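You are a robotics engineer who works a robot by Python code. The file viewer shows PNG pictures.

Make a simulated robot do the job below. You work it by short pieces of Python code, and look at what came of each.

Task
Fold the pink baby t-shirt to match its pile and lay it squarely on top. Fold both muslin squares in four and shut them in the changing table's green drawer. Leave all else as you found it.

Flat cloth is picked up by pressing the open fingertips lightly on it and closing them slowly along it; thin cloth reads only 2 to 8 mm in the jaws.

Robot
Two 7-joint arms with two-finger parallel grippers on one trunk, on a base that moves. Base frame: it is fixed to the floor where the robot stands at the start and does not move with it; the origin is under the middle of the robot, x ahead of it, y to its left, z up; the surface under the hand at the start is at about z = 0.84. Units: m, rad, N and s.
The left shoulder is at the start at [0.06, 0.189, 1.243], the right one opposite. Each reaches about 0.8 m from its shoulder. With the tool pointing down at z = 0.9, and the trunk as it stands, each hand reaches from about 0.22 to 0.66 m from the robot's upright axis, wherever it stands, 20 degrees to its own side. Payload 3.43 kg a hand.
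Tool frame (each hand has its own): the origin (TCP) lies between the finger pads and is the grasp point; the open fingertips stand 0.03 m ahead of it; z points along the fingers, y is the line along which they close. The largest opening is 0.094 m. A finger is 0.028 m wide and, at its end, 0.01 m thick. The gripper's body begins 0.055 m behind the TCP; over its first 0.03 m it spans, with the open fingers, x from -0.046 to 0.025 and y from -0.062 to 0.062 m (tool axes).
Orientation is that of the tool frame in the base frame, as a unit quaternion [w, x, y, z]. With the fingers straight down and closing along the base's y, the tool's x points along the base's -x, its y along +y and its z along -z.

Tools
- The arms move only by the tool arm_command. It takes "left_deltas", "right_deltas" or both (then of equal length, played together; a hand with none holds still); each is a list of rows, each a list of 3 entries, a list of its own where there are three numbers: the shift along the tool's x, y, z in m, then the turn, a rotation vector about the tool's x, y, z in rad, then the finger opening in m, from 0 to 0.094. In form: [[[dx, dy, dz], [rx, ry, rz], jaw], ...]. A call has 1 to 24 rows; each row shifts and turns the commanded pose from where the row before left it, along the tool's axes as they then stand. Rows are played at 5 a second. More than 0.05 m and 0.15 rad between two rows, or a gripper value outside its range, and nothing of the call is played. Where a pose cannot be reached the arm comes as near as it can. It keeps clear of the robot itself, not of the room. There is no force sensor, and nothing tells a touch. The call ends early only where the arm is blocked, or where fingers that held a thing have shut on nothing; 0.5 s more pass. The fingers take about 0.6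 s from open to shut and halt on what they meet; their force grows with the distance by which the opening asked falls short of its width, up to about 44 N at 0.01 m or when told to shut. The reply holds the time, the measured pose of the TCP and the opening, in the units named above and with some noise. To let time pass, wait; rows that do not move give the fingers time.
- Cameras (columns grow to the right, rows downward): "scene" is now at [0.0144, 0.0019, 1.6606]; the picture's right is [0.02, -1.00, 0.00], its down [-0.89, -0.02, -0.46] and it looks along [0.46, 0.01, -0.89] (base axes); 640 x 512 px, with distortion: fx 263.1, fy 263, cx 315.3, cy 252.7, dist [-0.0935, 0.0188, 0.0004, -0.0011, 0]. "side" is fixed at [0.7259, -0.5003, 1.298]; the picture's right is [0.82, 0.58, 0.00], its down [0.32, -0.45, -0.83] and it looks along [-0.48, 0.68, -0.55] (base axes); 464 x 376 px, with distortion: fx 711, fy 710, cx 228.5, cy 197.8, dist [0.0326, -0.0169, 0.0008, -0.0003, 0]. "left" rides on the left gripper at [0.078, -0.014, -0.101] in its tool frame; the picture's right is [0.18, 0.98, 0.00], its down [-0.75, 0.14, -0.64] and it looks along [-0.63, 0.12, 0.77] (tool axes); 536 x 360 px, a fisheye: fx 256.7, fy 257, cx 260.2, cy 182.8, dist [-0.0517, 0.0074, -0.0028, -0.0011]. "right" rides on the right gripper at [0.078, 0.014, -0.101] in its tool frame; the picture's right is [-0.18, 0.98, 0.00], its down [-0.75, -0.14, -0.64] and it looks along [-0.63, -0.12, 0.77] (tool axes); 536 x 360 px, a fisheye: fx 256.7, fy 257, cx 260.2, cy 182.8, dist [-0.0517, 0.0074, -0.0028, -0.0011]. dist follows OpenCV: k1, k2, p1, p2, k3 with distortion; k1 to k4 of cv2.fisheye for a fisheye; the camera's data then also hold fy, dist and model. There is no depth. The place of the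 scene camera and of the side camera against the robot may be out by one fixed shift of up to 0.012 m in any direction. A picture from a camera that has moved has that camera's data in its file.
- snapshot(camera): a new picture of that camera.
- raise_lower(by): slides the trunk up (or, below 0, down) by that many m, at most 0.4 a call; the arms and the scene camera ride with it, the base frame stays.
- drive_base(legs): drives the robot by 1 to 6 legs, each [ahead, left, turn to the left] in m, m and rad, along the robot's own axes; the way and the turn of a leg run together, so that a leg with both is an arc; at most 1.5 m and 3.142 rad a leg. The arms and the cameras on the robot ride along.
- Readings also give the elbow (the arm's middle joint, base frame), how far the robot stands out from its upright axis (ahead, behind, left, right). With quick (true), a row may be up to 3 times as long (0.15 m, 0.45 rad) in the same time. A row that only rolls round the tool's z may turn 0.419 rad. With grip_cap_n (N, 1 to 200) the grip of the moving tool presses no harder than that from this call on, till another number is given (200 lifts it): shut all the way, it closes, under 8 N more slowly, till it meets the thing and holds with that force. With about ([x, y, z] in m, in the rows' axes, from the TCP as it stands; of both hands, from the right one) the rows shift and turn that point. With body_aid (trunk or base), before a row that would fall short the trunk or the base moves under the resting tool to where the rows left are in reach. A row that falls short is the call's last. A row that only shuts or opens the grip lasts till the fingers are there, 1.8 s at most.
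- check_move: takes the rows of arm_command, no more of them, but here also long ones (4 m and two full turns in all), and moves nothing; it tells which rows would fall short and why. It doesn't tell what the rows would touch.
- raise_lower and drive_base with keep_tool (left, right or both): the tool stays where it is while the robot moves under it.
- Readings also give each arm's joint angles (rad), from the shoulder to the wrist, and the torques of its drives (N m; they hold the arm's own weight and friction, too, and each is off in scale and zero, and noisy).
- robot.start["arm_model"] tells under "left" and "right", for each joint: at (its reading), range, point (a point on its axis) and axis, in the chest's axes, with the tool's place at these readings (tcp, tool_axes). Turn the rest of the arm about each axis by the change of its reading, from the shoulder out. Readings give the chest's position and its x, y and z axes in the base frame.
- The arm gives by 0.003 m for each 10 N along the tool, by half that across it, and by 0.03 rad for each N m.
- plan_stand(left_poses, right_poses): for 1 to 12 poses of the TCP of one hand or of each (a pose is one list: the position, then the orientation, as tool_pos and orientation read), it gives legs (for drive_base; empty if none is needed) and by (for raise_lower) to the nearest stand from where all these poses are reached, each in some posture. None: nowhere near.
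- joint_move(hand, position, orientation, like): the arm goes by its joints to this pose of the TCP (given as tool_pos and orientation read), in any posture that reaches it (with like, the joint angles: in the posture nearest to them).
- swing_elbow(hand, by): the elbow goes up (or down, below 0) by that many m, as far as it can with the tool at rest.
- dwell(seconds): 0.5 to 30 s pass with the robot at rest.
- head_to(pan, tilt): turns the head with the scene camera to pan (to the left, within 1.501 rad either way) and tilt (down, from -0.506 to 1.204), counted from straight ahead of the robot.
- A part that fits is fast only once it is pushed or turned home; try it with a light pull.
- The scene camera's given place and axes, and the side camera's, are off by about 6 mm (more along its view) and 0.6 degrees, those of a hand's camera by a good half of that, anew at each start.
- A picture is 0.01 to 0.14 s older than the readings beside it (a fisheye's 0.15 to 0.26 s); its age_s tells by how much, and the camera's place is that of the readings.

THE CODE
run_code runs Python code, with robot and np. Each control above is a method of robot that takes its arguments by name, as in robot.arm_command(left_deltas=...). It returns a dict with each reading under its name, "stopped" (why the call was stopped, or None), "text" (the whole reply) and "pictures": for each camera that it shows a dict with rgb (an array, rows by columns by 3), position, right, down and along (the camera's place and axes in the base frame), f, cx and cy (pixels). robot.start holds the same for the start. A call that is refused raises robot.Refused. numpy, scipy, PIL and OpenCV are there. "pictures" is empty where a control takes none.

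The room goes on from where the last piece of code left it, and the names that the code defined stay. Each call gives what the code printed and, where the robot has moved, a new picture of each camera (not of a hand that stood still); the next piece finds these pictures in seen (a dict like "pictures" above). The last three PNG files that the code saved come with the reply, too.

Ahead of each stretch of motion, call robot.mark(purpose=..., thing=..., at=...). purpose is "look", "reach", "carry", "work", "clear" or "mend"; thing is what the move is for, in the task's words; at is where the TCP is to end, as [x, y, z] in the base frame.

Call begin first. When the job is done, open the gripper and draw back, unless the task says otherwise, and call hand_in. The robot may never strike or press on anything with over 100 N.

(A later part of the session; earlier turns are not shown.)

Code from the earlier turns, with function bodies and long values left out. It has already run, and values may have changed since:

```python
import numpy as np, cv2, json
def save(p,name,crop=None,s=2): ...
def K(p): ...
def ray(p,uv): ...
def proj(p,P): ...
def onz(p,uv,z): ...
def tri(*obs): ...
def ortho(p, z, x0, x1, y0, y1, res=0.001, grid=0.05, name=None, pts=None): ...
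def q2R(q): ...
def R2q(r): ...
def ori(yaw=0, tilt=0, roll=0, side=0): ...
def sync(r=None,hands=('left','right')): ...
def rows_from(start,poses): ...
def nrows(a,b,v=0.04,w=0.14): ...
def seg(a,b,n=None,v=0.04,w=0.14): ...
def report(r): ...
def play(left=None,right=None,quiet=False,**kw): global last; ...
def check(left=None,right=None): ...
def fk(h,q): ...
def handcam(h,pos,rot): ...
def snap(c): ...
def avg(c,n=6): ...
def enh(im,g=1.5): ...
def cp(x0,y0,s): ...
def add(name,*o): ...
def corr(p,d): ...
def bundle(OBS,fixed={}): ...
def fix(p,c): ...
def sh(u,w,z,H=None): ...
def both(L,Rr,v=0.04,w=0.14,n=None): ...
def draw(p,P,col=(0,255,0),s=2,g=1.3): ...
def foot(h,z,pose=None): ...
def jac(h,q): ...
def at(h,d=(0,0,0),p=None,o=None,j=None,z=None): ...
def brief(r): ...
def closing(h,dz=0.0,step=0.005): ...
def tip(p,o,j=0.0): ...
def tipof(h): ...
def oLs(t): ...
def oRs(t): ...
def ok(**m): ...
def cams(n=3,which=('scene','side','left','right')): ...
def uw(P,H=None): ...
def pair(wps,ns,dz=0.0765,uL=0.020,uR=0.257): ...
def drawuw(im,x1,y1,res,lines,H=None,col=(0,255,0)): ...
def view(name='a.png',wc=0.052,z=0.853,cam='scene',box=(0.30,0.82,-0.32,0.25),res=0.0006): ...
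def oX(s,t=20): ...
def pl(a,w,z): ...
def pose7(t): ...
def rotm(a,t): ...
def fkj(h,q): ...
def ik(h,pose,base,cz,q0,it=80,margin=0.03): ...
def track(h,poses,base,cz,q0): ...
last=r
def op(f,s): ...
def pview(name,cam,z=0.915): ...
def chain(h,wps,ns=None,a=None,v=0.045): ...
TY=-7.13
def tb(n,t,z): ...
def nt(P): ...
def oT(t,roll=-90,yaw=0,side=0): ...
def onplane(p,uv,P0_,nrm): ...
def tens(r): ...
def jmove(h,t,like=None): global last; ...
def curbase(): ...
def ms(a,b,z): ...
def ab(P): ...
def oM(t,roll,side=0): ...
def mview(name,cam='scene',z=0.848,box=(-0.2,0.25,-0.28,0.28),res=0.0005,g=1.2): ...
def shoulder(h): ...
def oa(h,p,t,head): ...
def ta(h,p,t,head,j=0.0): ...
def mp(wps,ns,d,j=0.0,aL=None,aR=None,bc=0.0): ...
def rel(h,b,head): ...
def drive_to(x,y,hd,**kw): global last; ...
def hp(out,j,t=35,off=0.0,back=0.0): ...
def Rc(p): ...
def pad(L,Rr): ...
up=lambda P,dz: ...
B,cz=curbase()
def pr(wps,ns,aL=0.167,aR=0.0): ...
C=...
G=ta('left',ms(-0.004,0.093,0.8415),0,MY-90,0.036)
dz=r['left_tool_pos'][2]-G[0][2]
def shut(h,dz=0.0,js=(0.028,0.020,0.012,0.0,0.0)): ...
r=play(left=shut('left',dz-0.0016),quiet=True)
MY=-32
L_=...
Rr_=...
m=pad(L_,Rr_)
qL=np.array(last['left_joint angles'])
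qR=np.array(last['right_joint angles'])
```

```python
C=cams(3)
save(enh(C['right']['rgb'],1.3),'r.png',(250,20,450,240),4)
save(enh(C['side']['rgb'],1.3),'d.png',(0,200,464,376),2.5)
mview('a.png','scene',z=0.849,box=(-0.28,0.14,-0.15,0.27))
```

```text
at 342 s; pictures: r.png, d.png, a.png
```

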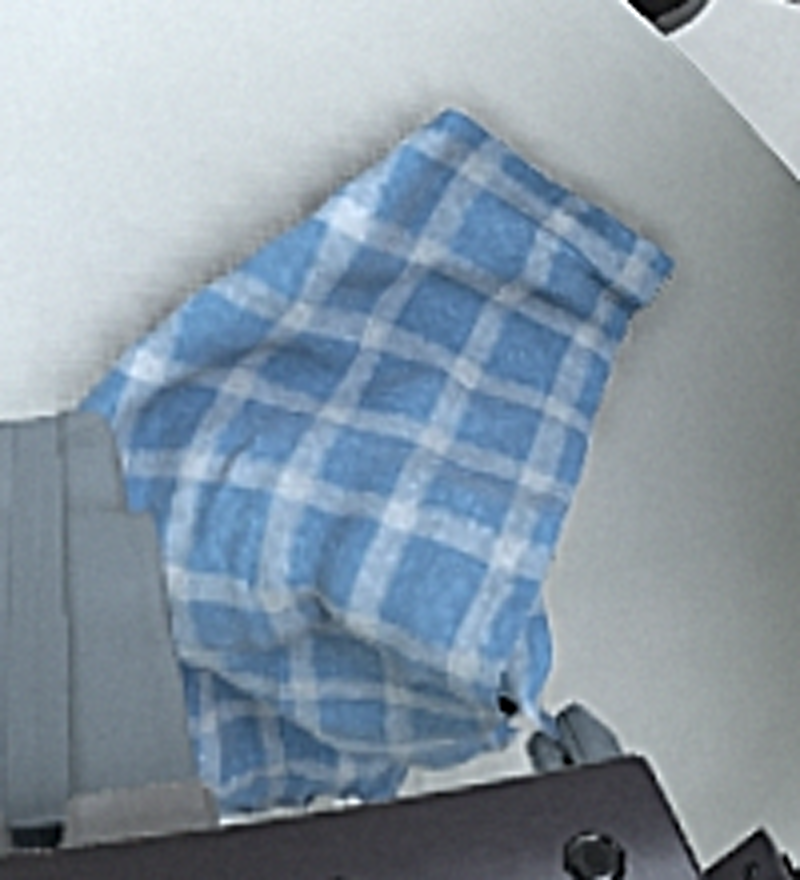

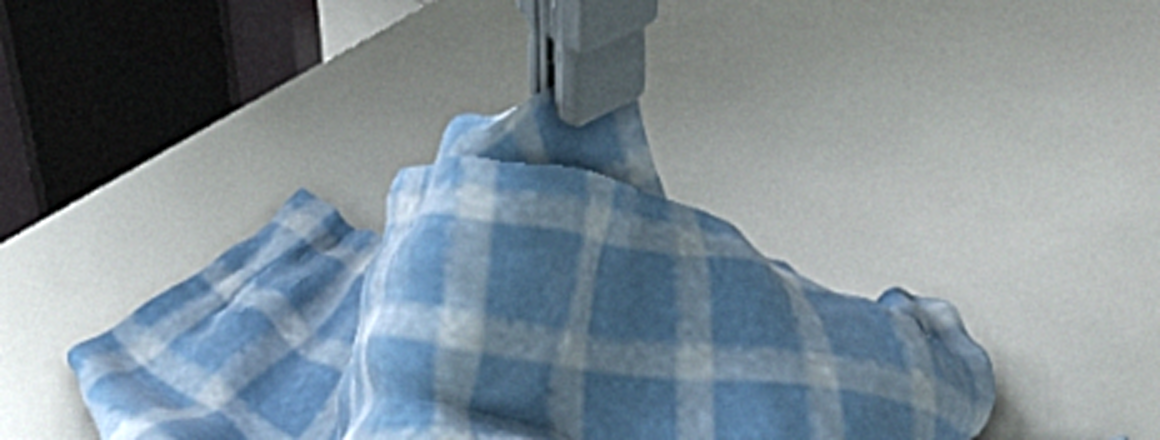

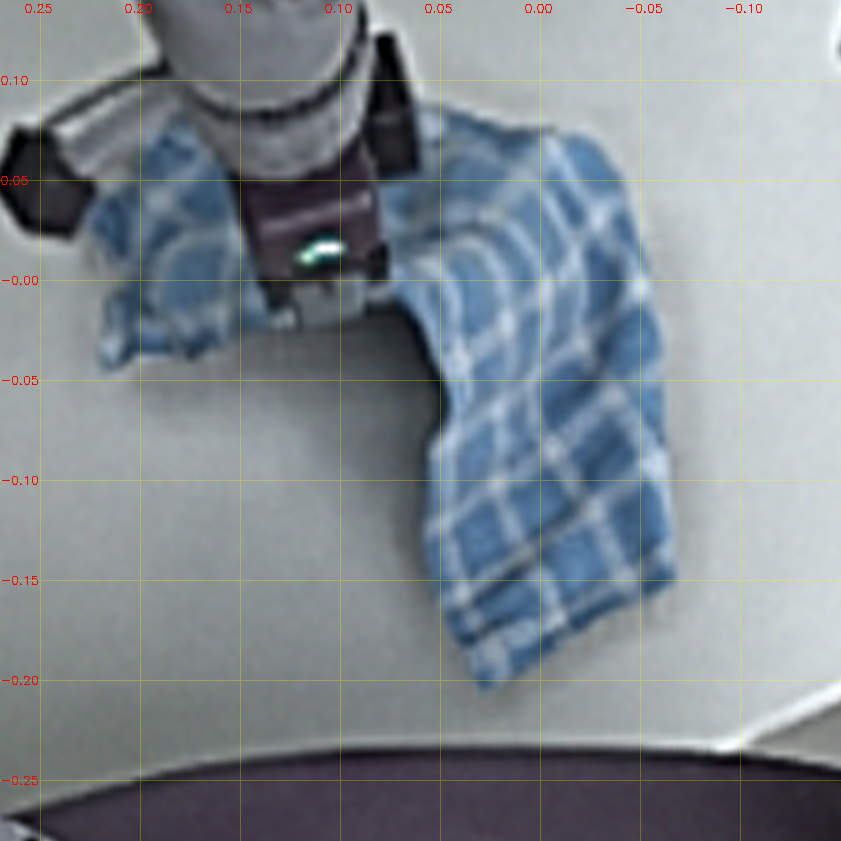

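```python
print(ab(tipof('left')),ab(tipof('right')))
H=ta('right',ms(-0.187,0.012,0.905),0,89,0.036)
Rr_=chain('right',[ta('right',ms(-0.15,-0.04,0.96),0,70,0.03),H],[5,3])
L_=chain('left',[ta('left',ms(-0.065,0.15,0.945),0,-112)],[5])
m=pad(L_,Rr_)
qL=np.array(last['left_joint angles']); qR=np.array(last['right_joint angles'])
for (a,e),(b,e2) in list(zip(track('left',m['left'],B,cz,qL),track('right',m['right'],B,cz,qR)))[::2]: print(np.round(a,2),round(e,4),np.round(b,2),round(e2,4))
if ok(**m):
    robot.mark(purpose='mend',thing='blue muslin square',at=[float(a) for a in H[0]])
    r=play(**m)
    C=cams(3)
    save(enh(C['right']['rgb'],1.3),'r.png',None,2)
    mview('a.png','right',z=0.847,box=(-0.26,-0.06,-0.10,0.12),res=0.0003)
```

```text
[[-0.0734  0.0861  0.9673]] [[-0.0303 -0.1287  1.0532]]
[-0.28  0.45  0.54  1.84 -0.01  0.3  -1.02] 0.0 [-0.2   0.44  0.21  2.    0.03  0.48 -1.05] 0.0
[-0.2   0.47  0.55  1.83 -0.    0.29 -1.15] 0.0 [-0.35  0.45  0.29  2.09  0.03  0.3  -1.18] 0.0
[-0.12  0.5   0.55  1.81  0.    0.28 -1.27] 0.0 [-0.53  0.49  0.37  2.14  0.01  0.14 -1.27] 0.0
[-0.12  0.5   0.55  1.81  0.    0.28 -1.27] 0.0 [-0.67  0.6   0.42  2.08  0.01  0.05 -1.34] 0.0001
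every row is in reach
left [ 0.5128 -0.0944  0.9751] err [-0.0006  0.0009  0.0001] rot 0.008 gap 0.0019 q [-0.11  0.48  0.56  1.82 -0.    0.27 -1.27] tau [  1.1 -12.4  -7.7  -0.9   0.1   0.1   0. ]
right [ 0.3365 -0.1469  0.9346] err [-0.0003  0.0008 -0.0004] rot 0.005 gap 0.037 q [-0.76  0.62  0.48  2.01 -0.11  0.02 -1.25] tau [ -0.7 -11.1  -6.8  -0.9  -0.2   0.1   0.1]
t 344.6 base [0.0996, -0.0121, -0.563] chest z 1.2408 stopped None
at 345 s; pictures: scene, right, left, side, r.png, a.png
```

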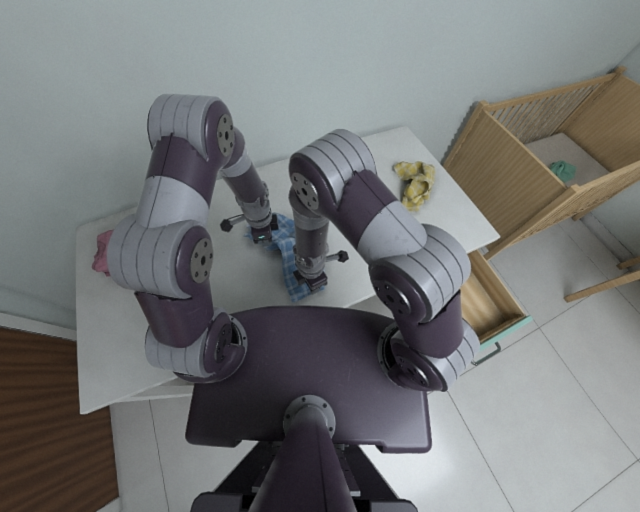

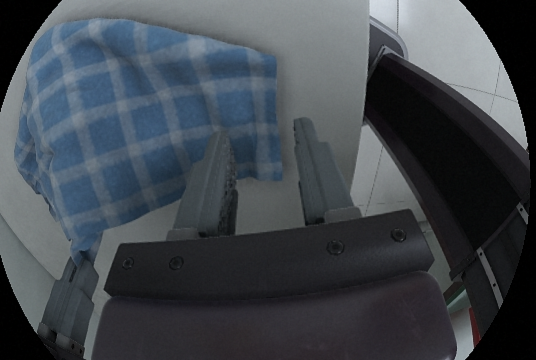

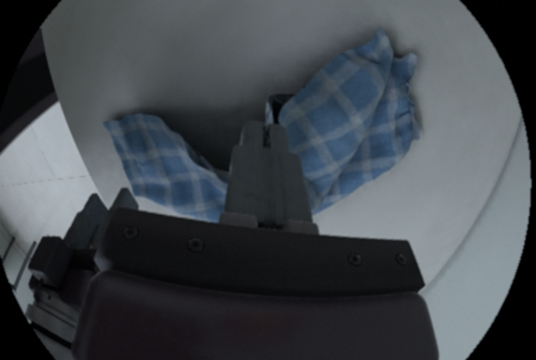

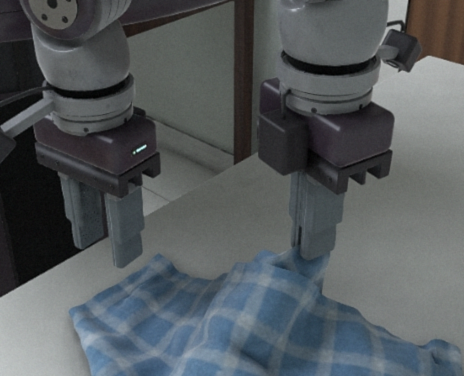

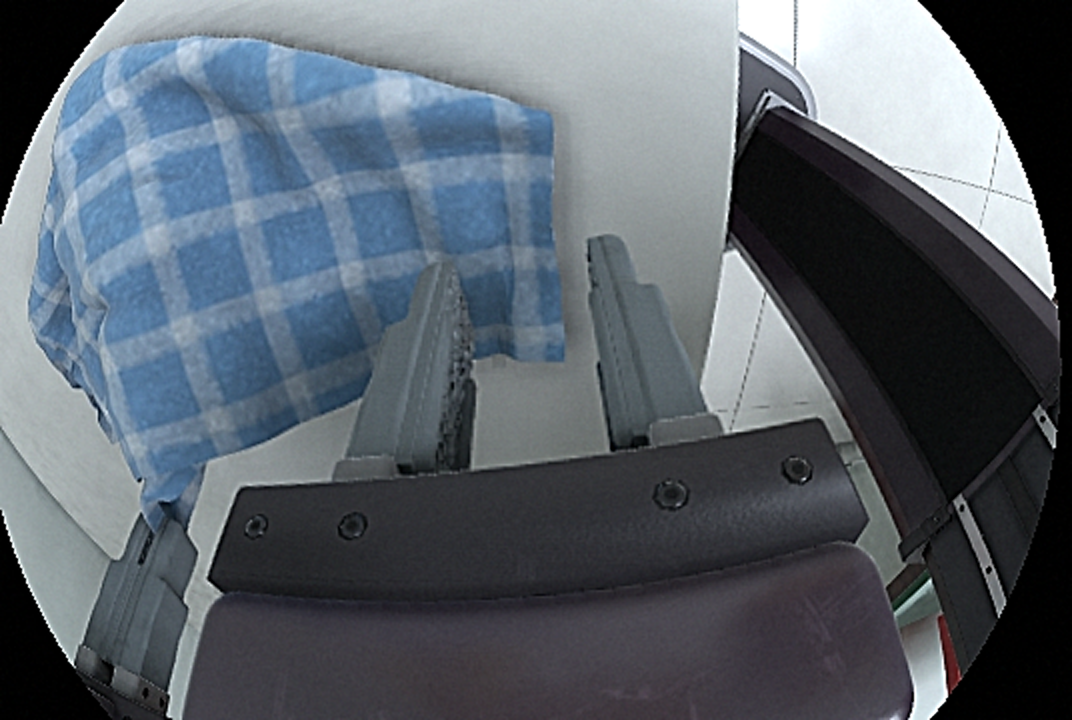

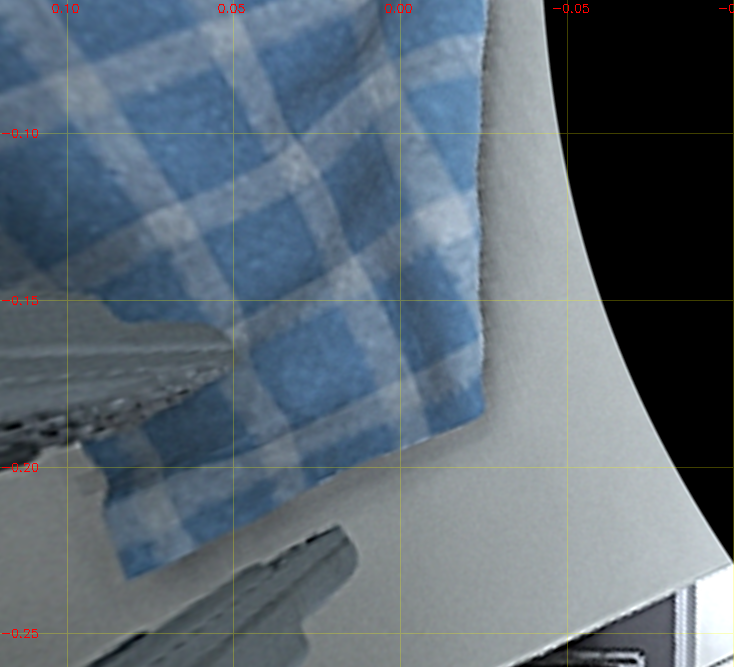

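```python
g_=cp(0,0,2)
save(enh(C['side']['rgb'],1.3),'d.png',(50,220,250,376),5)
for s_,r_ in (((158,254),(564,361)),((69,310),(553,113))):
    Y=tri((C['side'],s_),(C['right'],g_(*r_))); print(Y,ab(Y[0]),nt(Y[0]))
Y=tri((C['left'],(104,122)),(C['right'],g_(564,361))); print(Y,ab(Y[0]))
print(nt(onz(C['right'],[g_(735,100),g_(715,330)],0.8445)))
```

```text
(array([ 0.3333, -0.0692,  0.8487]), [0.0032, 0.0032]) [[-0.2316  0.0768  0.8487]] [[ 0.0699 -0.061   0.8487]]
(array([ 0.3185, -0.181 ,  0.8449]), [0.0008, 0.0008]) [[-0.1849 -0.0259  0.8449]] [[ 0.0691 -0.1738  0.8449]]
(array([ 0.338 , -0.0778,  0.8563]), [0.007, 0.007]) [[-0.223   0.072   0.8563]]
[[-0.0025 -0.1798  0.8445]
 [-0.0052 -0.0675  0.8445]]
at 345 s; pictures: d.png
```

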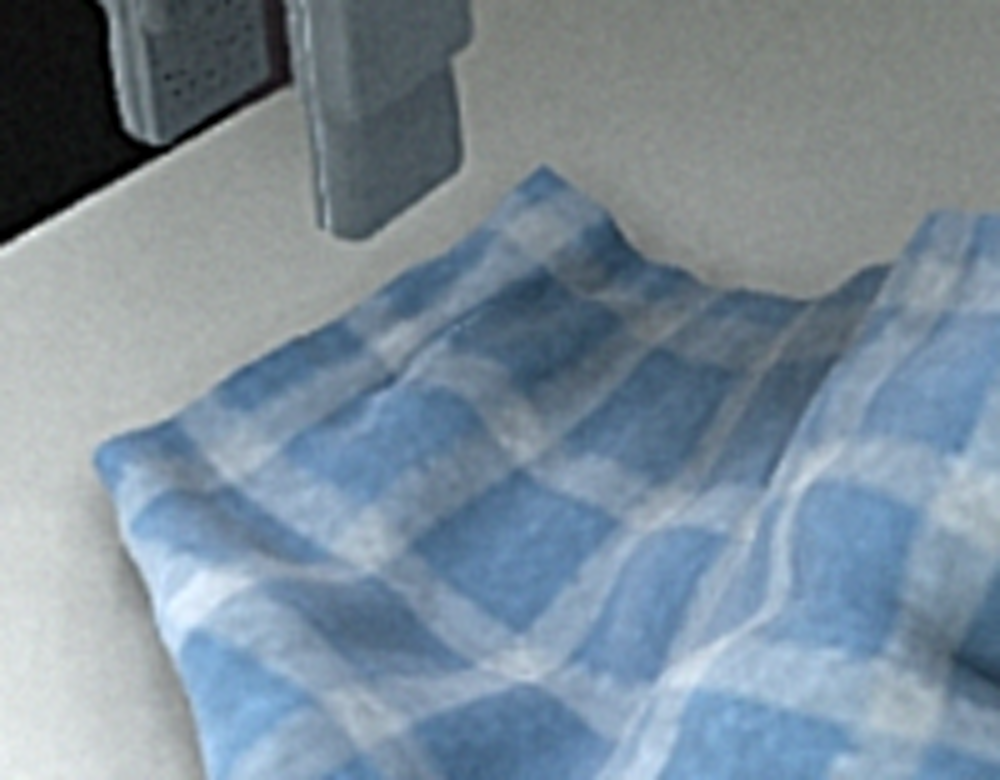

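```python
G=ta('right',tb(0.082,-0.077,0.8435),0,TY+90,0.04)
Rr_=chain('right',[up(G,0.02),G],[3,2])
if ok(right=Rr_):
    robot.mark(purpose='mend',thing='blue muslin square',at=[float(a) for a in G[0]])
    r=play(right=Rr_); brief(r)
    dz=r['right_tool_pos'][2]-G[0][2]
    if dz>0.0006:
        r=play(right=shut('right',dz-0.0016,(0.031,0.022,0.013,0.0,0.0)),quiet=True); brief(r); print(r['right_finger_gap'],r['time'])
```

```text
every row is in reach
left [ 0.5126 -0.0943  0.9752] err [-0.0008  0.001   0.0002] rot 0.008 gap 0.0019 q [-0.11  0.5   0.53  1.84 -0.    0.26 -1.27] tau [  0.9 -11.7  -7.4  -0.9   0.1   0.    0.1]
right [ 0.343  -0.0861  0.8739] err [-0.0003  0.0005  0.0004] rot 0.006 gap 0.04 q [-0.94  0.81  0.55  1.77 -0.01  0.   -1.05] tau [ -0.4 -11.3  -6.3  -0.8  -0.2  -0.1   0. ]
t 346.0 base [0.0996, -0.0121, -0.563] chest z 1.24 stopped None
l z 0.9752 dz +0.0002 tau [-11.7  -7.4  -0.9] | r z 0.8739 dz +0.0004 tau [-11.3  -6.3  -0.8]
at 346 s; pictures: scene, right, side
```

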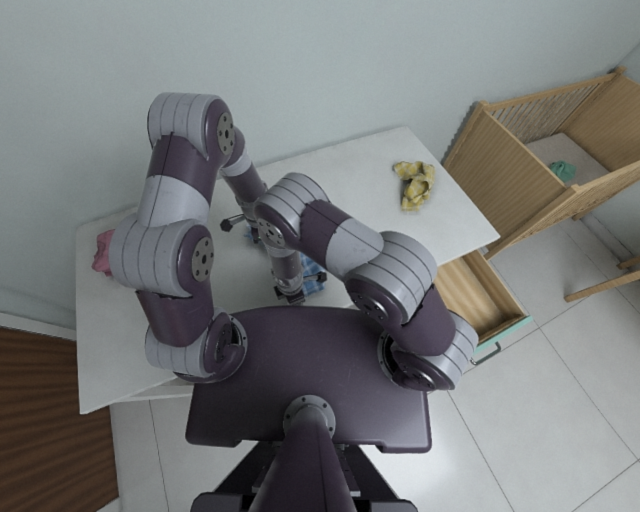

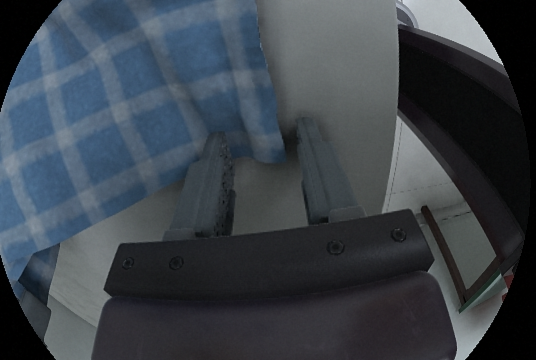

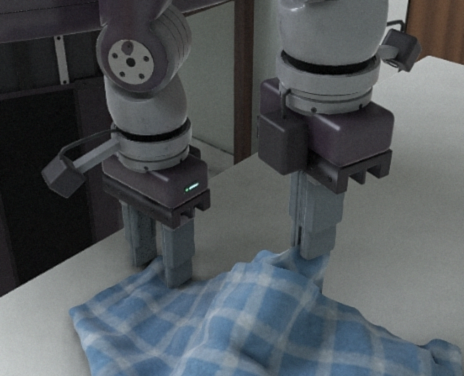

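```python
r=play(right=shut('right',-0.002,(0.036,0.028,0.020,0.012,0.0,0.0)),quiet=True); brief(r); print(r['right_finger_gap'],r['time'])
```

```text
l z 0.9751 dz +0.0001 tau [-12.2  -7.5  -0.8] | r z 0.8740 dz +0.0025 tau [-9.9 -6.  -0.6]
0.0019 353.0
at 353 s; pictures: scene, right, side
```

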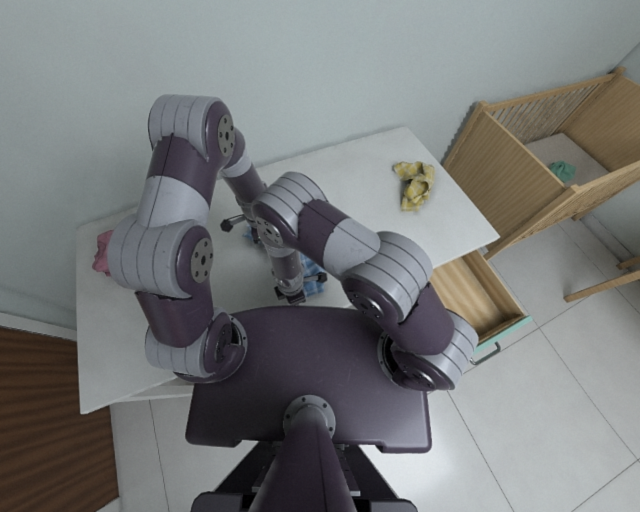

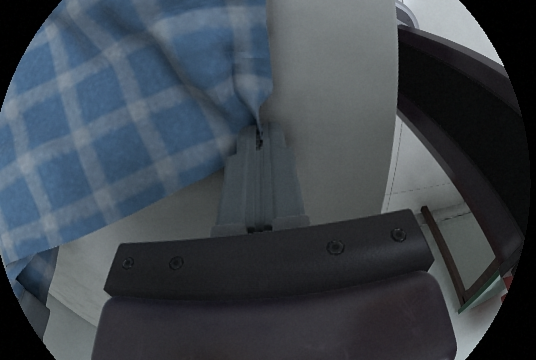

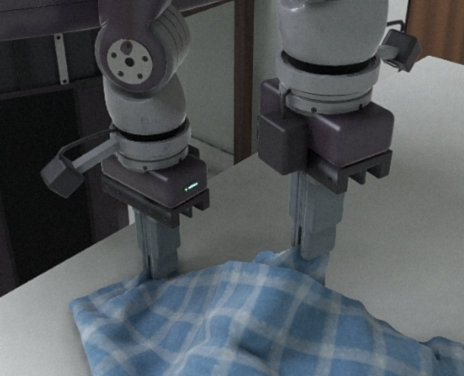

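```python
ns=[3,7,10,9]
L_=chain('left',[ta('left',ms(-0.065,0.15,0.945),0,-112),ta('left',ms(-0.07,0.15,0.99),0,-114),ta('left',ms(-0.09,0.16,1.15),8,-118),ta('left',ms(-0.11,0.178,1.275),20,MY-90)],ns)
Rr_=chain('right',[ta('right',ms(-0.19,0.02,0.95),0,76),ta('right',ms(-0.10,-0.13,1.06),0,22),ta('right',ms(-0.09,-0.17,1.17),9,-55),ta('right',ms(-0.11,-0.178,1.275),20,MY-90)],ns)
m=pad(L_,Rr_); print(len(L_),len(Rr_))
if ok(left=m['left'][:24],right=m['right'][:24]):
    robot.mark(purpose='work',thing='blue muslin square',at=[float(a) for a in m['right'][-1][0]])
    r=play(**m)
    C=cams(3)
    save(enh(C['scene']['rgb'],1.3),'s.png',(120,100,520,340),3)
    save(np.hstack([enh(C['left']['rgb'],1.3),enh(C['right']['rgb'],1.3)]),'h.png',None,1.3)
```

```text
29 29
every row is in reach
left [ 0.4815 -0.0419  1.3025] err [-0.0001  0.0001 -0.0007] rot 0.005 gap 0.0019 q [-0.04 -0.32  0.09  2.16 -0.    0.87 -1.52] tau [ 1.3 -4.4 -5.4 -4.2  0.1 -0.4  0.1]
right [ 0.2884 -0.3464  1.3008] err [-0.0041 -0.0019 -0.0024] rot 0.004 gap 0.0019 q [-0.02 -0.31  0.06  2.19  0.02  0.86  1.57] tau [-0.5 -2.5 -5.7 -5.7 -0.  -0.4  0.1]
t 361.1 base [0.0996, -0.0121, -0.563] chest z 1.2435 stopped None
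at 362 s; pictures: scene, right, left, side, s.png, h.png
```

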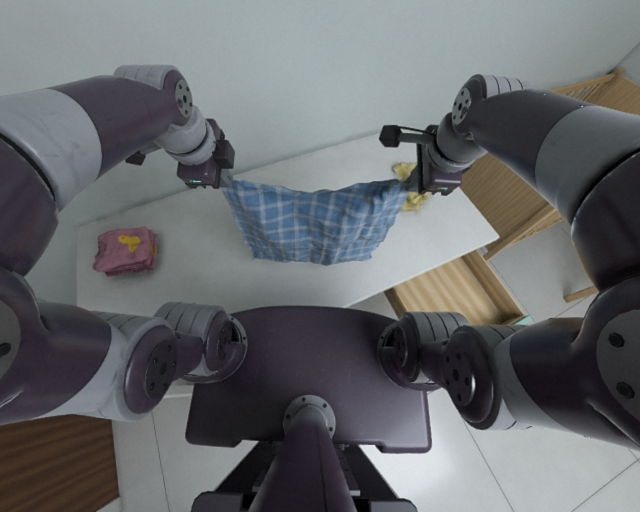

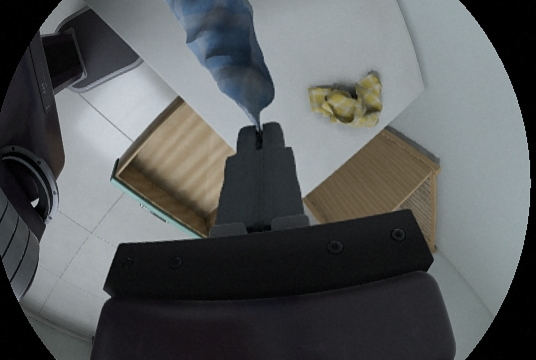

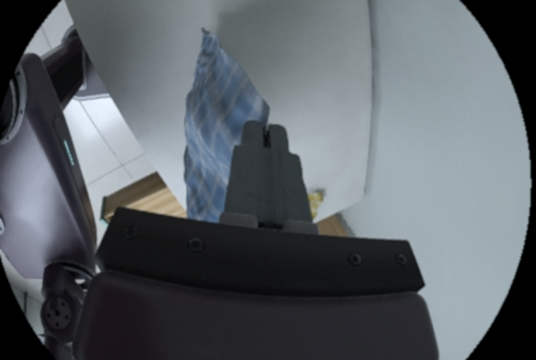

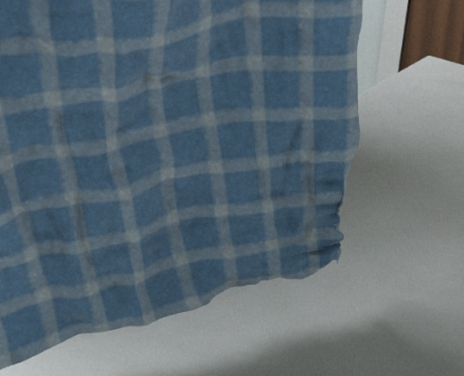

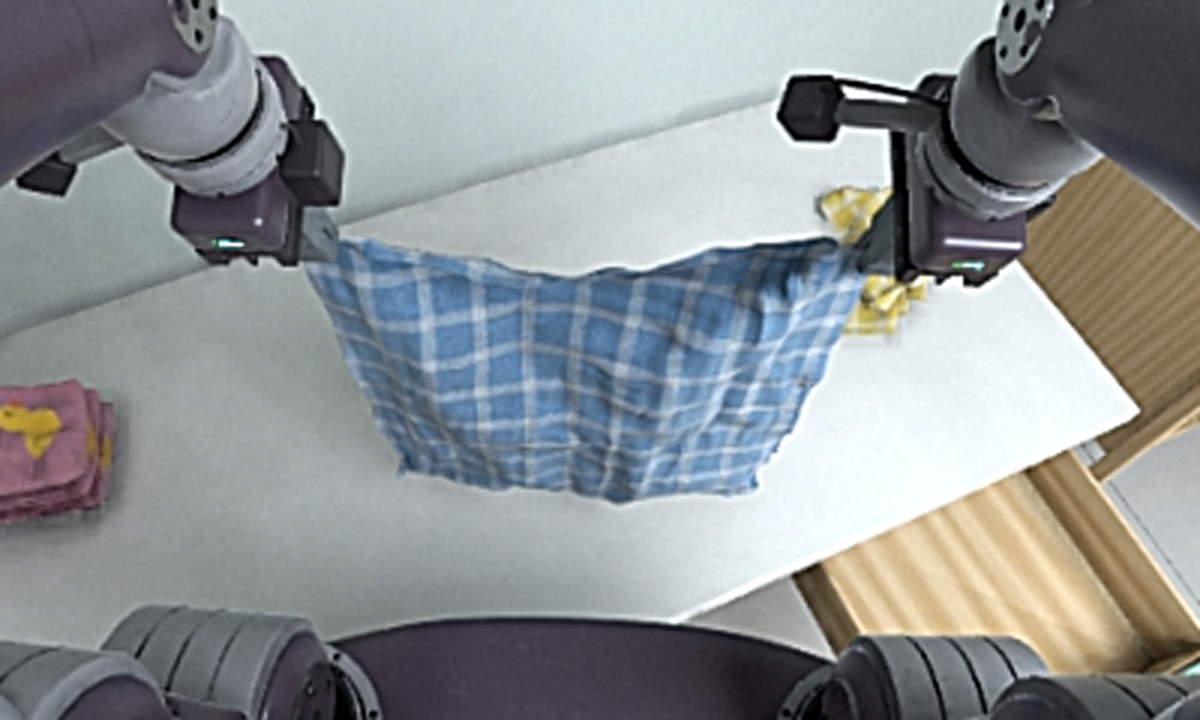

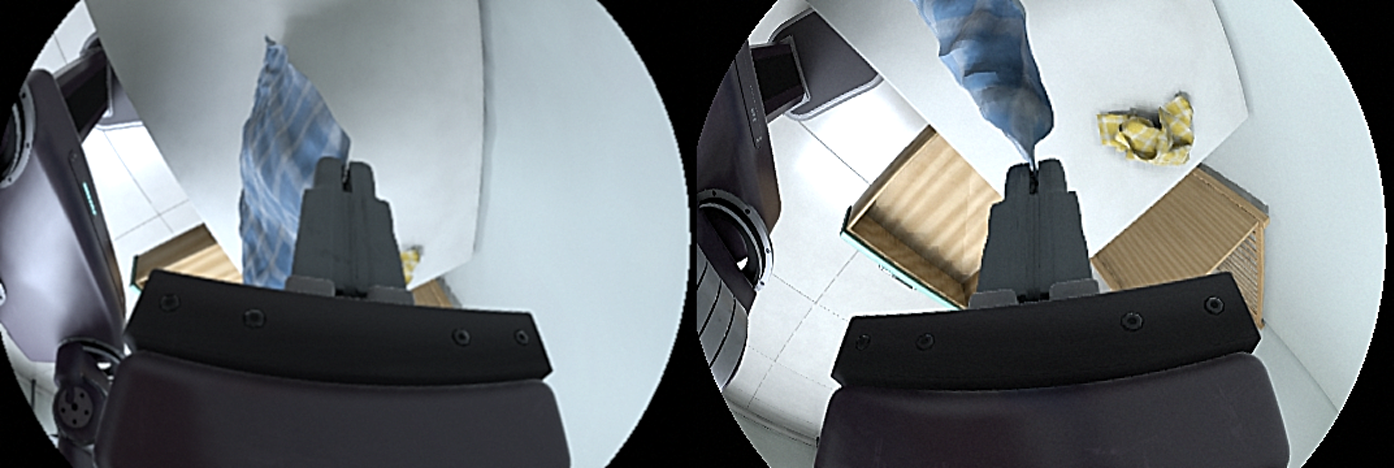

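```python
def mp(wps,ns,d,j=0.0,aL=None,aR=None,bc=0.0,hL=-90,hR=-90,skew=0.0):
    L=chain('left',[ta('left',ms(w[0]+skew,bc+d/2,w[1]),w[2],MY+hL,j) for w in wps],ns,aL)
    Rr=chain('right',[ta('right',ms(w[0]-skew,bc-d/2,w[1]),w[2],MY+hR,j) for w in wps],ns,aR)
    return pad(L,Rr)
m=mp([(-0.095,1.235,20),(-0.07,1.205,20),(0.015,1.125,20),(0.115,1.03,18),(0.14,1.005,17)],[3,2,4,5,2],0.365)
if ok(**m):
    robot.mark(purpose='work',thing='blue muslin square',at=[float(a) for a in m['right'][-1][0]])
    r=play(**m)
    C=cams(3)
    mview('a.png','scene',z=0.848,box=(-0.2,0.2,-0.26,0.26))
    mview('b.png','side',z=0.848,box=(-0.2,0.2,-0.26,0.26))
```

```text
every row is in reach
left [ 0.6967 -0.1704  1.0319] err [-0.0004  0.0013 -0.0018] rot 0.002 gap 0.0019 q [-0.01  0.81  0.19  1.44  0.    0.4  -1.56] tau [  0.4 -15.9  -9.7  -3.2   0.   -0.3   0.1]
right [ 0.5014 -0.4818  1.0316] err [-0.0021 -0.0004 -0.0021] rot 0.015 gap 0.0019 q [-0.01  0.82  0.18  1.45  0.04  0.39  1.54] tau [ -0.6 -14.9 -10.   -4.5  -0.1  -0.2   0.1]
t 366.2 base [0.0996, -0.0121, -0.563] chest z 1.2472 stopped None
at 367 s; pictures: scene, right, left, side, a.png, b.png
```

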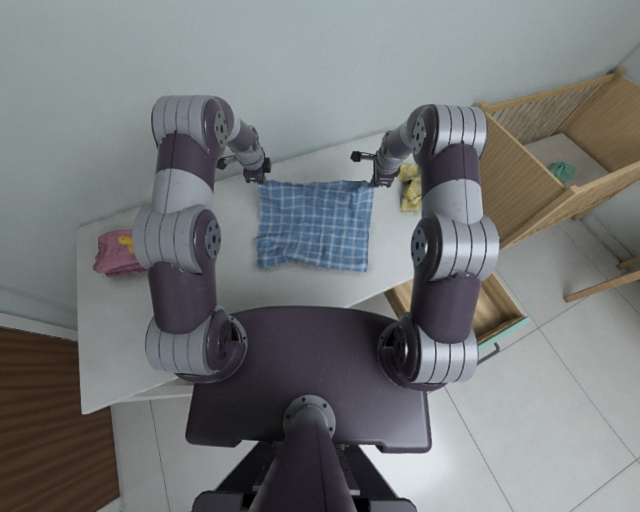

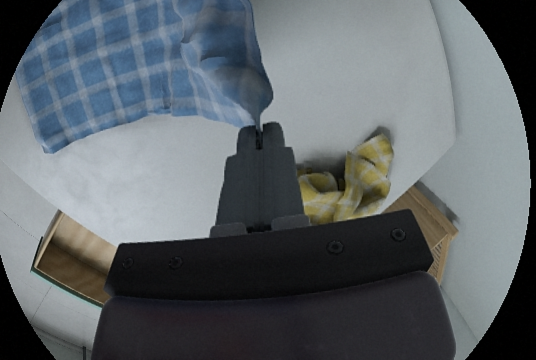

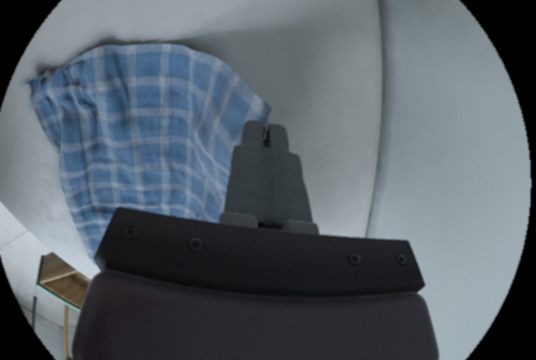

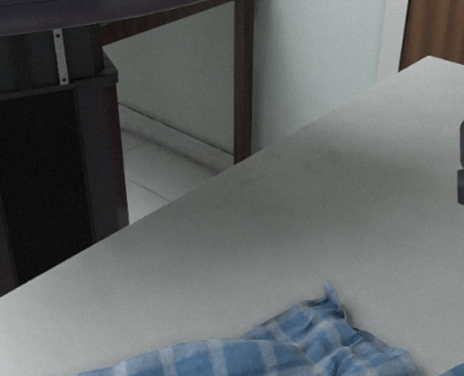

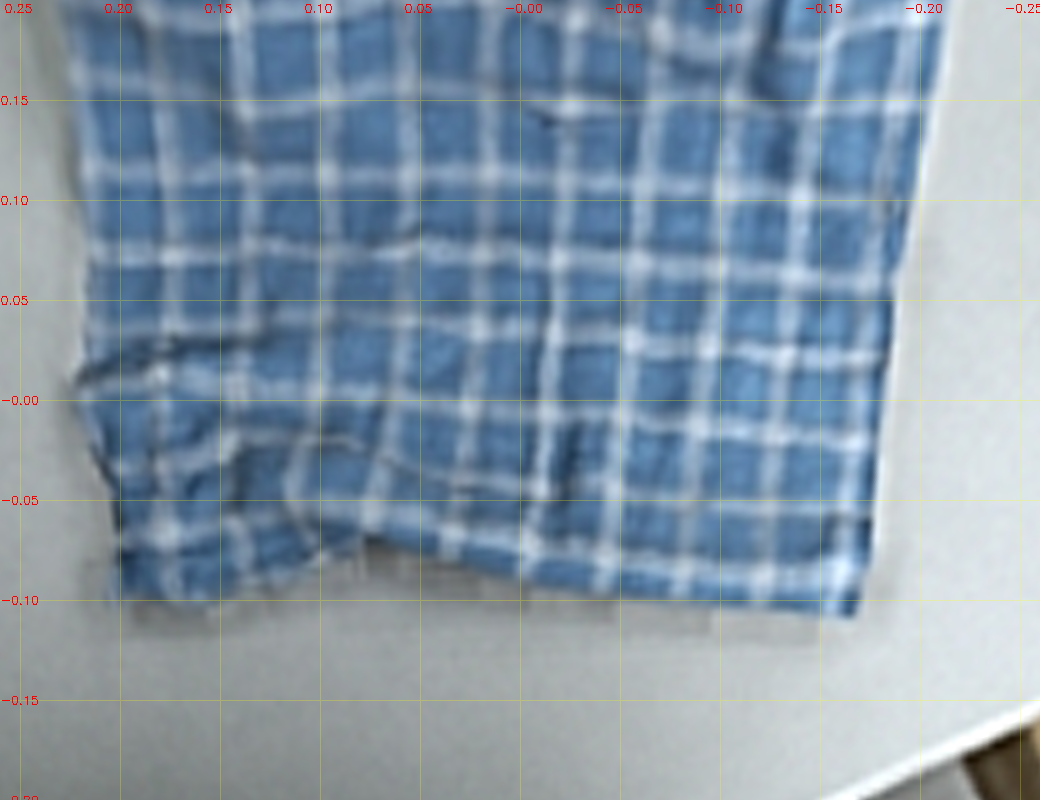

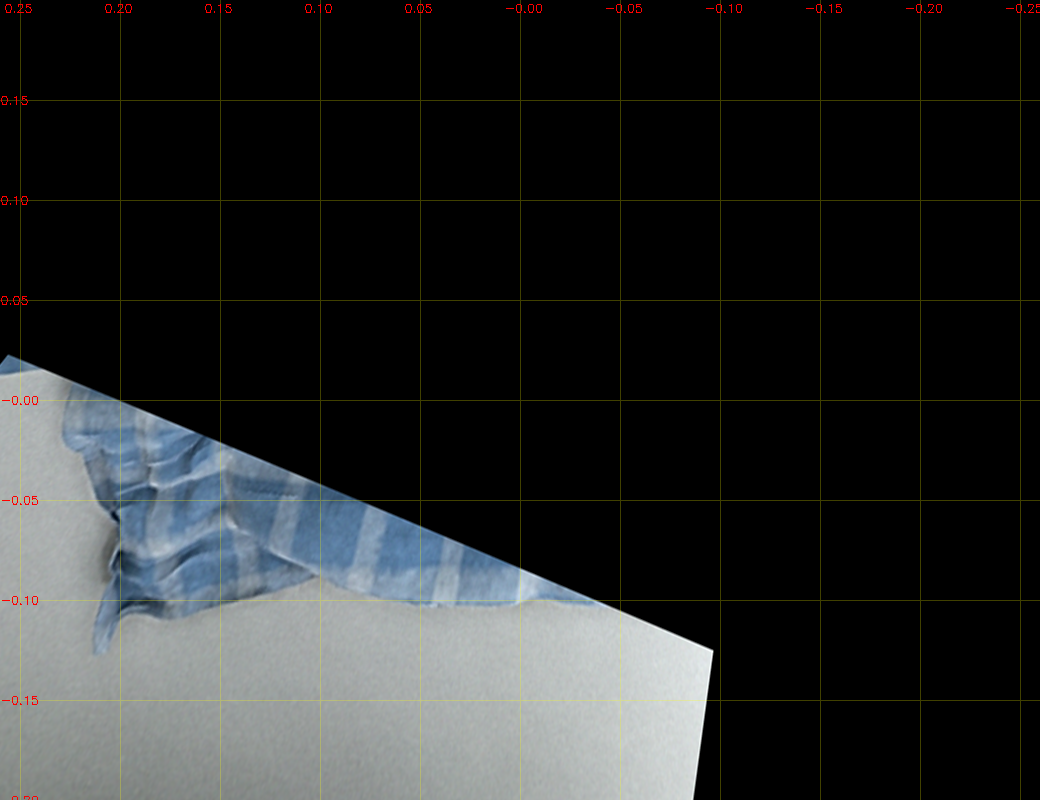

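```python
m=mp([(0.065,0.985,16),(-0.005,0.948,16),(-0.054,0.902,16),(-0.077,0.864,16)],[4,4,3,3],0.367,bc=0.025,skew=0.002)
if ok(**m):
    robot.mark(purpose='work',thing='blue muslin square',at=[float(a) for a in m['right'][-1][0]])
    r=play(**m)
    C=cams(3)
    mview('a.png','scene',z=0.848,box=(-0.2,0.2,-0.26,0.26))
    save(np.hstack([enh(C['left']['rgb'],1.3),enh(C['right']['rgb'],1.3)]),'h.png',None,1.3)
```

```text
right hand would fall short: row 13 (row 13: joint 3 at its end (1 is at the shoulder); short by 0.005 m and 0.0 rad; another posture of the arm reaches the last pose; with body_aid the robot looks for a place from which the rows are in reach)
at 367 s; pictures: scene, side
```

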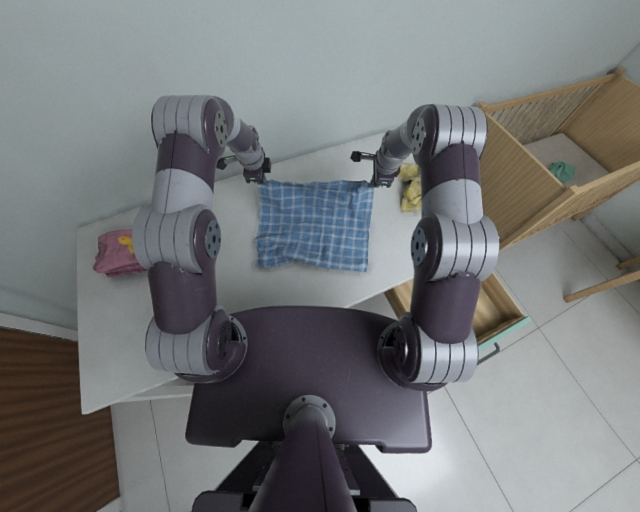

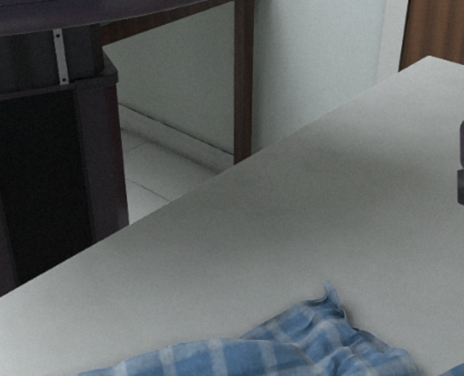

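```python
B,cz=curbase(); qL=np.array(last['left_joint angles']); qR=np.array(last['right_joint angles'])
print(shoulder('left'),shoulder('right'))
for T in ((16,16,16,16),(20,24,24,22),(12,8,4,0),(22,22,20,18)):
    m=mp([(0.065,0.985,T[0]),(-0.005,0.948,T[1]),(-0.054,0.902,T[2]),(-0.077,0.864,T[3])],[4,4,3,3],0.367,bc=0.025,skew=0.002)
    print(T,[(round(q[4],2),round(q[5],2)) for q,e in track('right',m['right'],B,cz,qR)][1::2]); ok(**m)
```

```text
[0.2512 0.1157] [ 0.0495 -0.204 ]
(16, 16, 16, 16) [(np.float64(0.01), np.float64(0.3)), (np.float64(0.01), np.float64(0.19)), (np.float64(0.03), np.float64(0.06)), (np.float64(-0.06), np.float64(-0.03)), (np.float64(-0.02), np.float64(-0.18)), (np.float64(-0.01), np.float64(-0.3)), (np.float64(-0.01), np.float64(-0.38))]
right hand would fall short: row 13 (row 13: joint 3 at its end (1 is at the shoulder); short by 0.005 m and 0.0 rad; another posture of the arm reaches the last pose; with body_aid the robot looks for a place from which the rows are in reach)
(20, 24, 24, 22) [(np.float64(0.02), np.float64(0.24)), (np.float64(0.04), np.float64(0.07)), (np.float64(-0.04), np.float64(-0.12)), (np.float64(-0.01), np.float64(-0.32)), (np.float64(-0.01), np.float64(-0.48)), (np.float64(-0.01), np.float64(-0.58)), (np.float64(-0.01), np.float64(-0.63))]
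right hand would fall short: row 10 (row 10: joint 3 at its end (1 is at the shoulder); short by 0.023 m and 0.0 rad; another posture of the arm reaches the last pose; with body_aid the robot looks for a place from which the rows are in reach)
(12, 8, 4, 0) [(np.float64(0.0), np.float64(0.36)), (np.float64(0.01), np.float64(0.31)), (np.float64(0.01), np.float64(0.24)), (np.float64(0.01), np.float64(0.17)), (np.float64(0.01), np.float64(0.09)), (np.float64(0.01), np.float64(0.05)), (np.float64(0.01), np.float64(0.04))]
every row is in reach
(22, 22, 20, 18) [(np.float64(0.02), np.float64(0.21)), (np.float64(0.11), np.float64(0.02)), (np.float64(-0.05), np.float64(-0.09)), (np.float64(-0.02), np.float64(-0.23)), (np.float64(-0.01), np.float64(-0.34)), (np.float64(-0.01), np.float64(-0.42)), (np.float64(-0.01), np.float64(-0.46))]
right hand would fall short: row 11 (row 11: joint 3 at its end (1 is at the shoulder); short by 0.015 m and 0.0 rad; another posture of the arm reaches the last pose; with body_aid the robot looks for a place from which the rows are in reach)
at 367 s; pictures: scene, side
```

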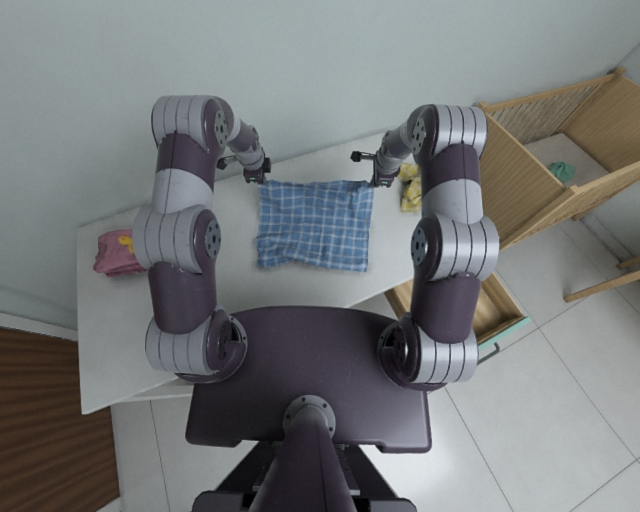

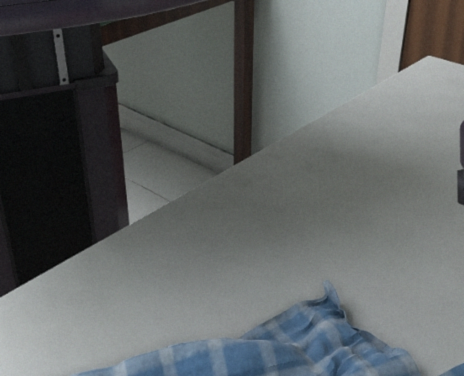

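```python
m=mp([(0.065,0.985,12),(-0.005,0.948,8),(-0.054,0.902,4),(-0.079,0.864,0)],[4,4,3,3],0.367,bc=0.025,skew=0.002)
robot.mark(purpose='work',thing='blue muslin square',at=[float(a) for a in m['right'][-1][0]])
r=play(**m)
C=cams(3)
mview('a.png','scene',z=0.848,box=(-0.2,0.2,-0.26,0.26))
save(np.hstack([enh(C['left']['rgb'],1.3),enh(C['right']['rgb'],1.3)]),'h.png',None,1.3)
```

```text
left [ 0.5334 -0.0382  0.8924] err [-0.0008  0.0012 -0.0016] rot 0.003 gap 0.0019 q [ 0.06  0.79  0.51  1.8  -0.02  0.04 -1.61] tau [  0.5 -13.6  -6.5   0.3   0.1   0.1   0. ]
right [ 0.3357 -0.3491  0.8915] err [-0.0006 -0.0006 -0.0025] rot 0.009 gap 0.0019 q [-0.09  0.77  0.56  1.76  0.2   0.04  1.45] tau [ -0.6 -12.3  -7.4  -1.   -0.1   0.1   0. ]
t 370.2 base [0.0996, -0.0121, -0.563] chest z 1.2472 stopped None
at 370 s; pictures: scene, right, left, side, a.png, h.png
```

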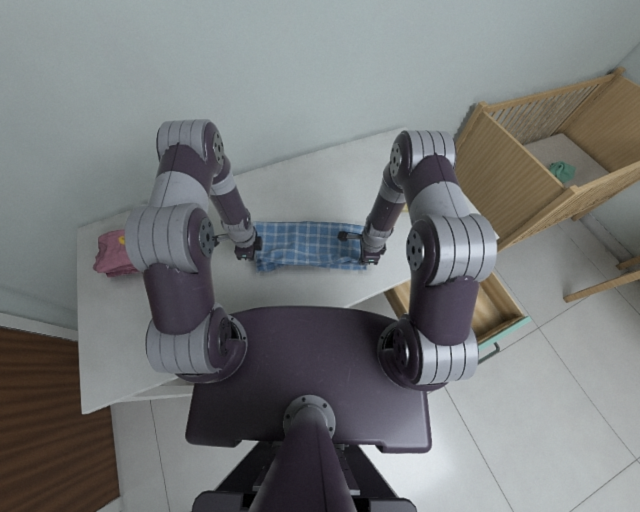

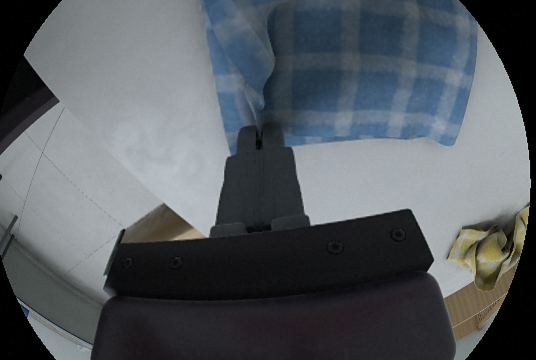

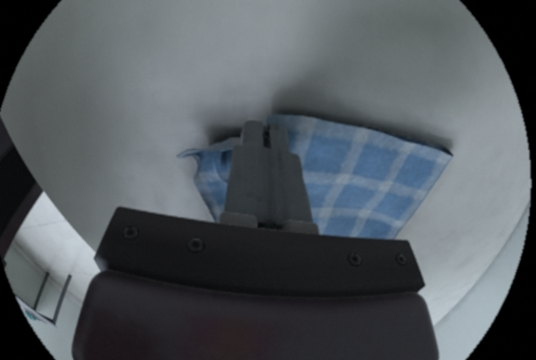

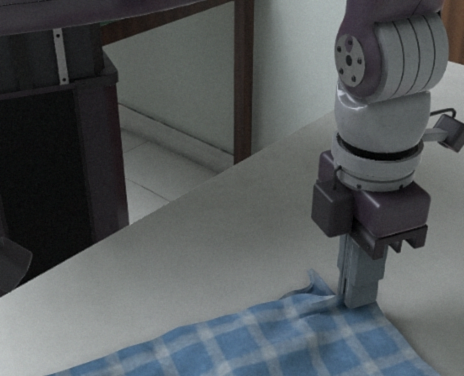

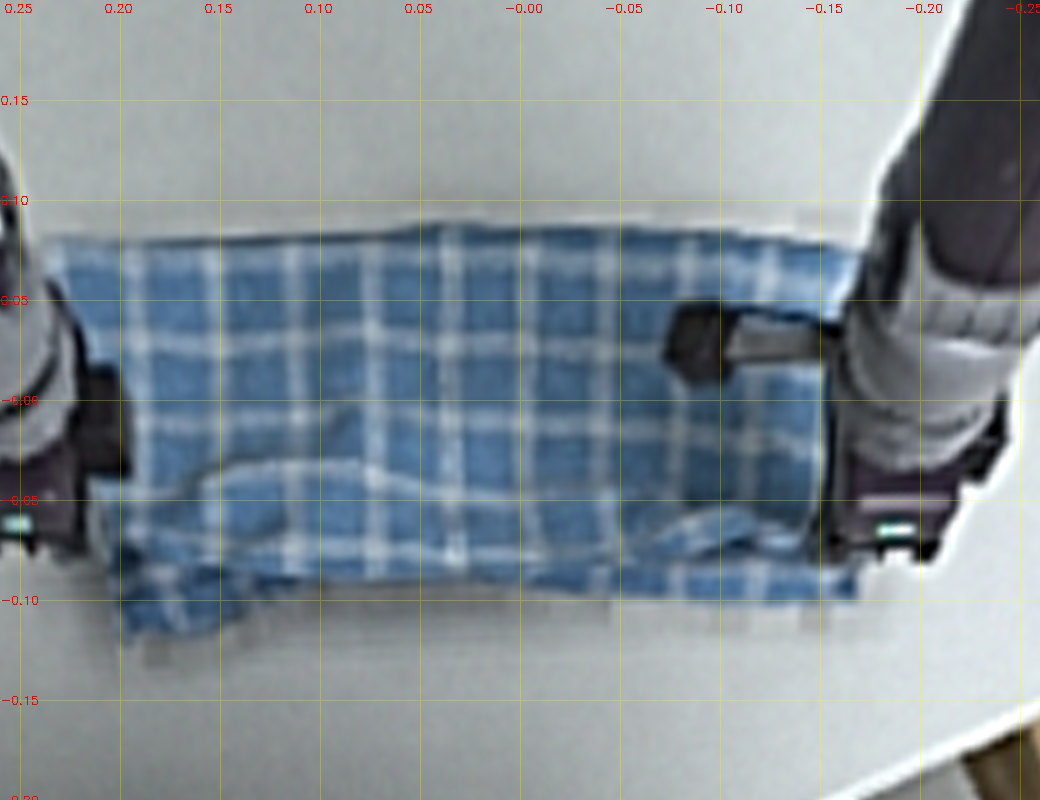

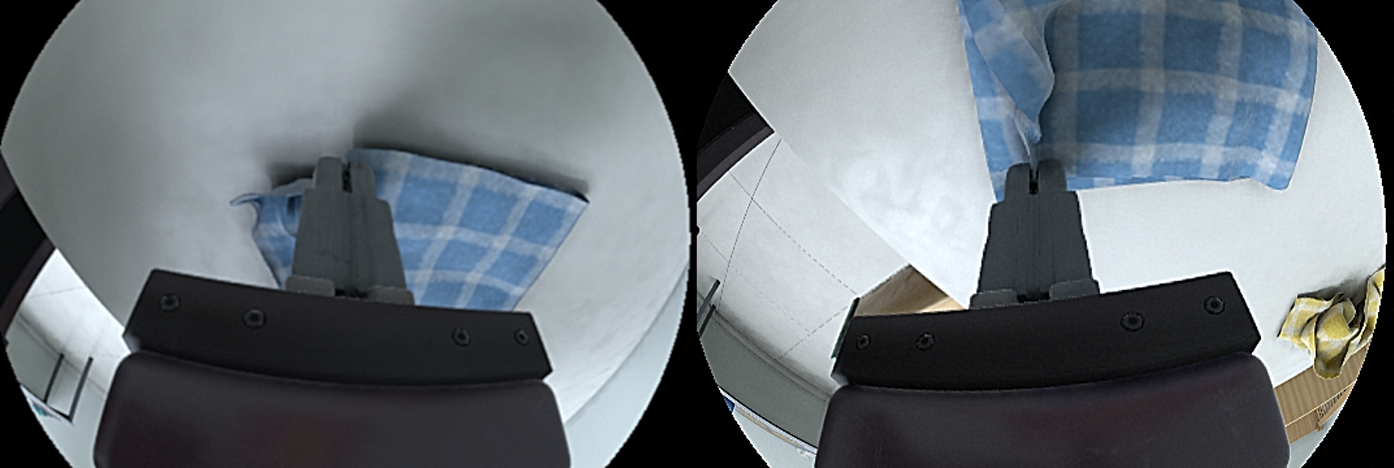

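```python
def rel2(h,a,b,head,a0=None):
    return chain(h,[ta(h,ms(a,b,0.856),0,head),ta(h,ms(a-0.002,b,0.856),0,head,0.018),ta(h,ms(a-0.026,b,0.857),-2,head,0.02),ta(h,ms(a-0.03,b,0.89),-3,head,0.02),ta(h,ms(a-0.01,b,0.98),-2,head,0.03)],[2,2,3,2,3])
m=pad(rel2('left',-0.088,0.207,MY-90),rel2('right',-0.083,-0.159,MY-90))
if ok(**m):
    robot.mark(purpose='clear',thing='blue muslin square',at=[float(a) for a in m['right'][-1][0]])
    r=play(**m)
    C=cams(3)
    mview('a.png','scene',z=0.848,box=(-0.2,0.2,-0.26,0.26))
    mview('b.png','right',z=0.848,box=(-0.15,0.15,-0.26,0.0),res=0.0003)
```

```text
every row is in reach
left [ 0.5165 -0.0291  1.0082] err [-0.      0.0009 -0.0018] rot 0.006 gap 0.0301 q [ 0.06  0.38  0.52  1.97 -0.    0.31 -1.62] tau [  1.2 -11.2  -7.2  -0.9   0.2   0.1   0.1]
right [ 0.3243 -0.3434  1.0069] err [-0.0025 -0.0004 -0.0031] rot 0.011 gap 0.0301 q [-0.09  0.5   0.34  2.06  0.04  0.27  1.62] tau [ -0.5 -10.1  -7.6  -2.1  -0.2   0.1   0. ]
t 373.8 base [0.0996, -0.0121, -0.563] chest z 1.2471 stopped None
at 374 s; pictures: scene, right, left, side, a.png, b.png
```

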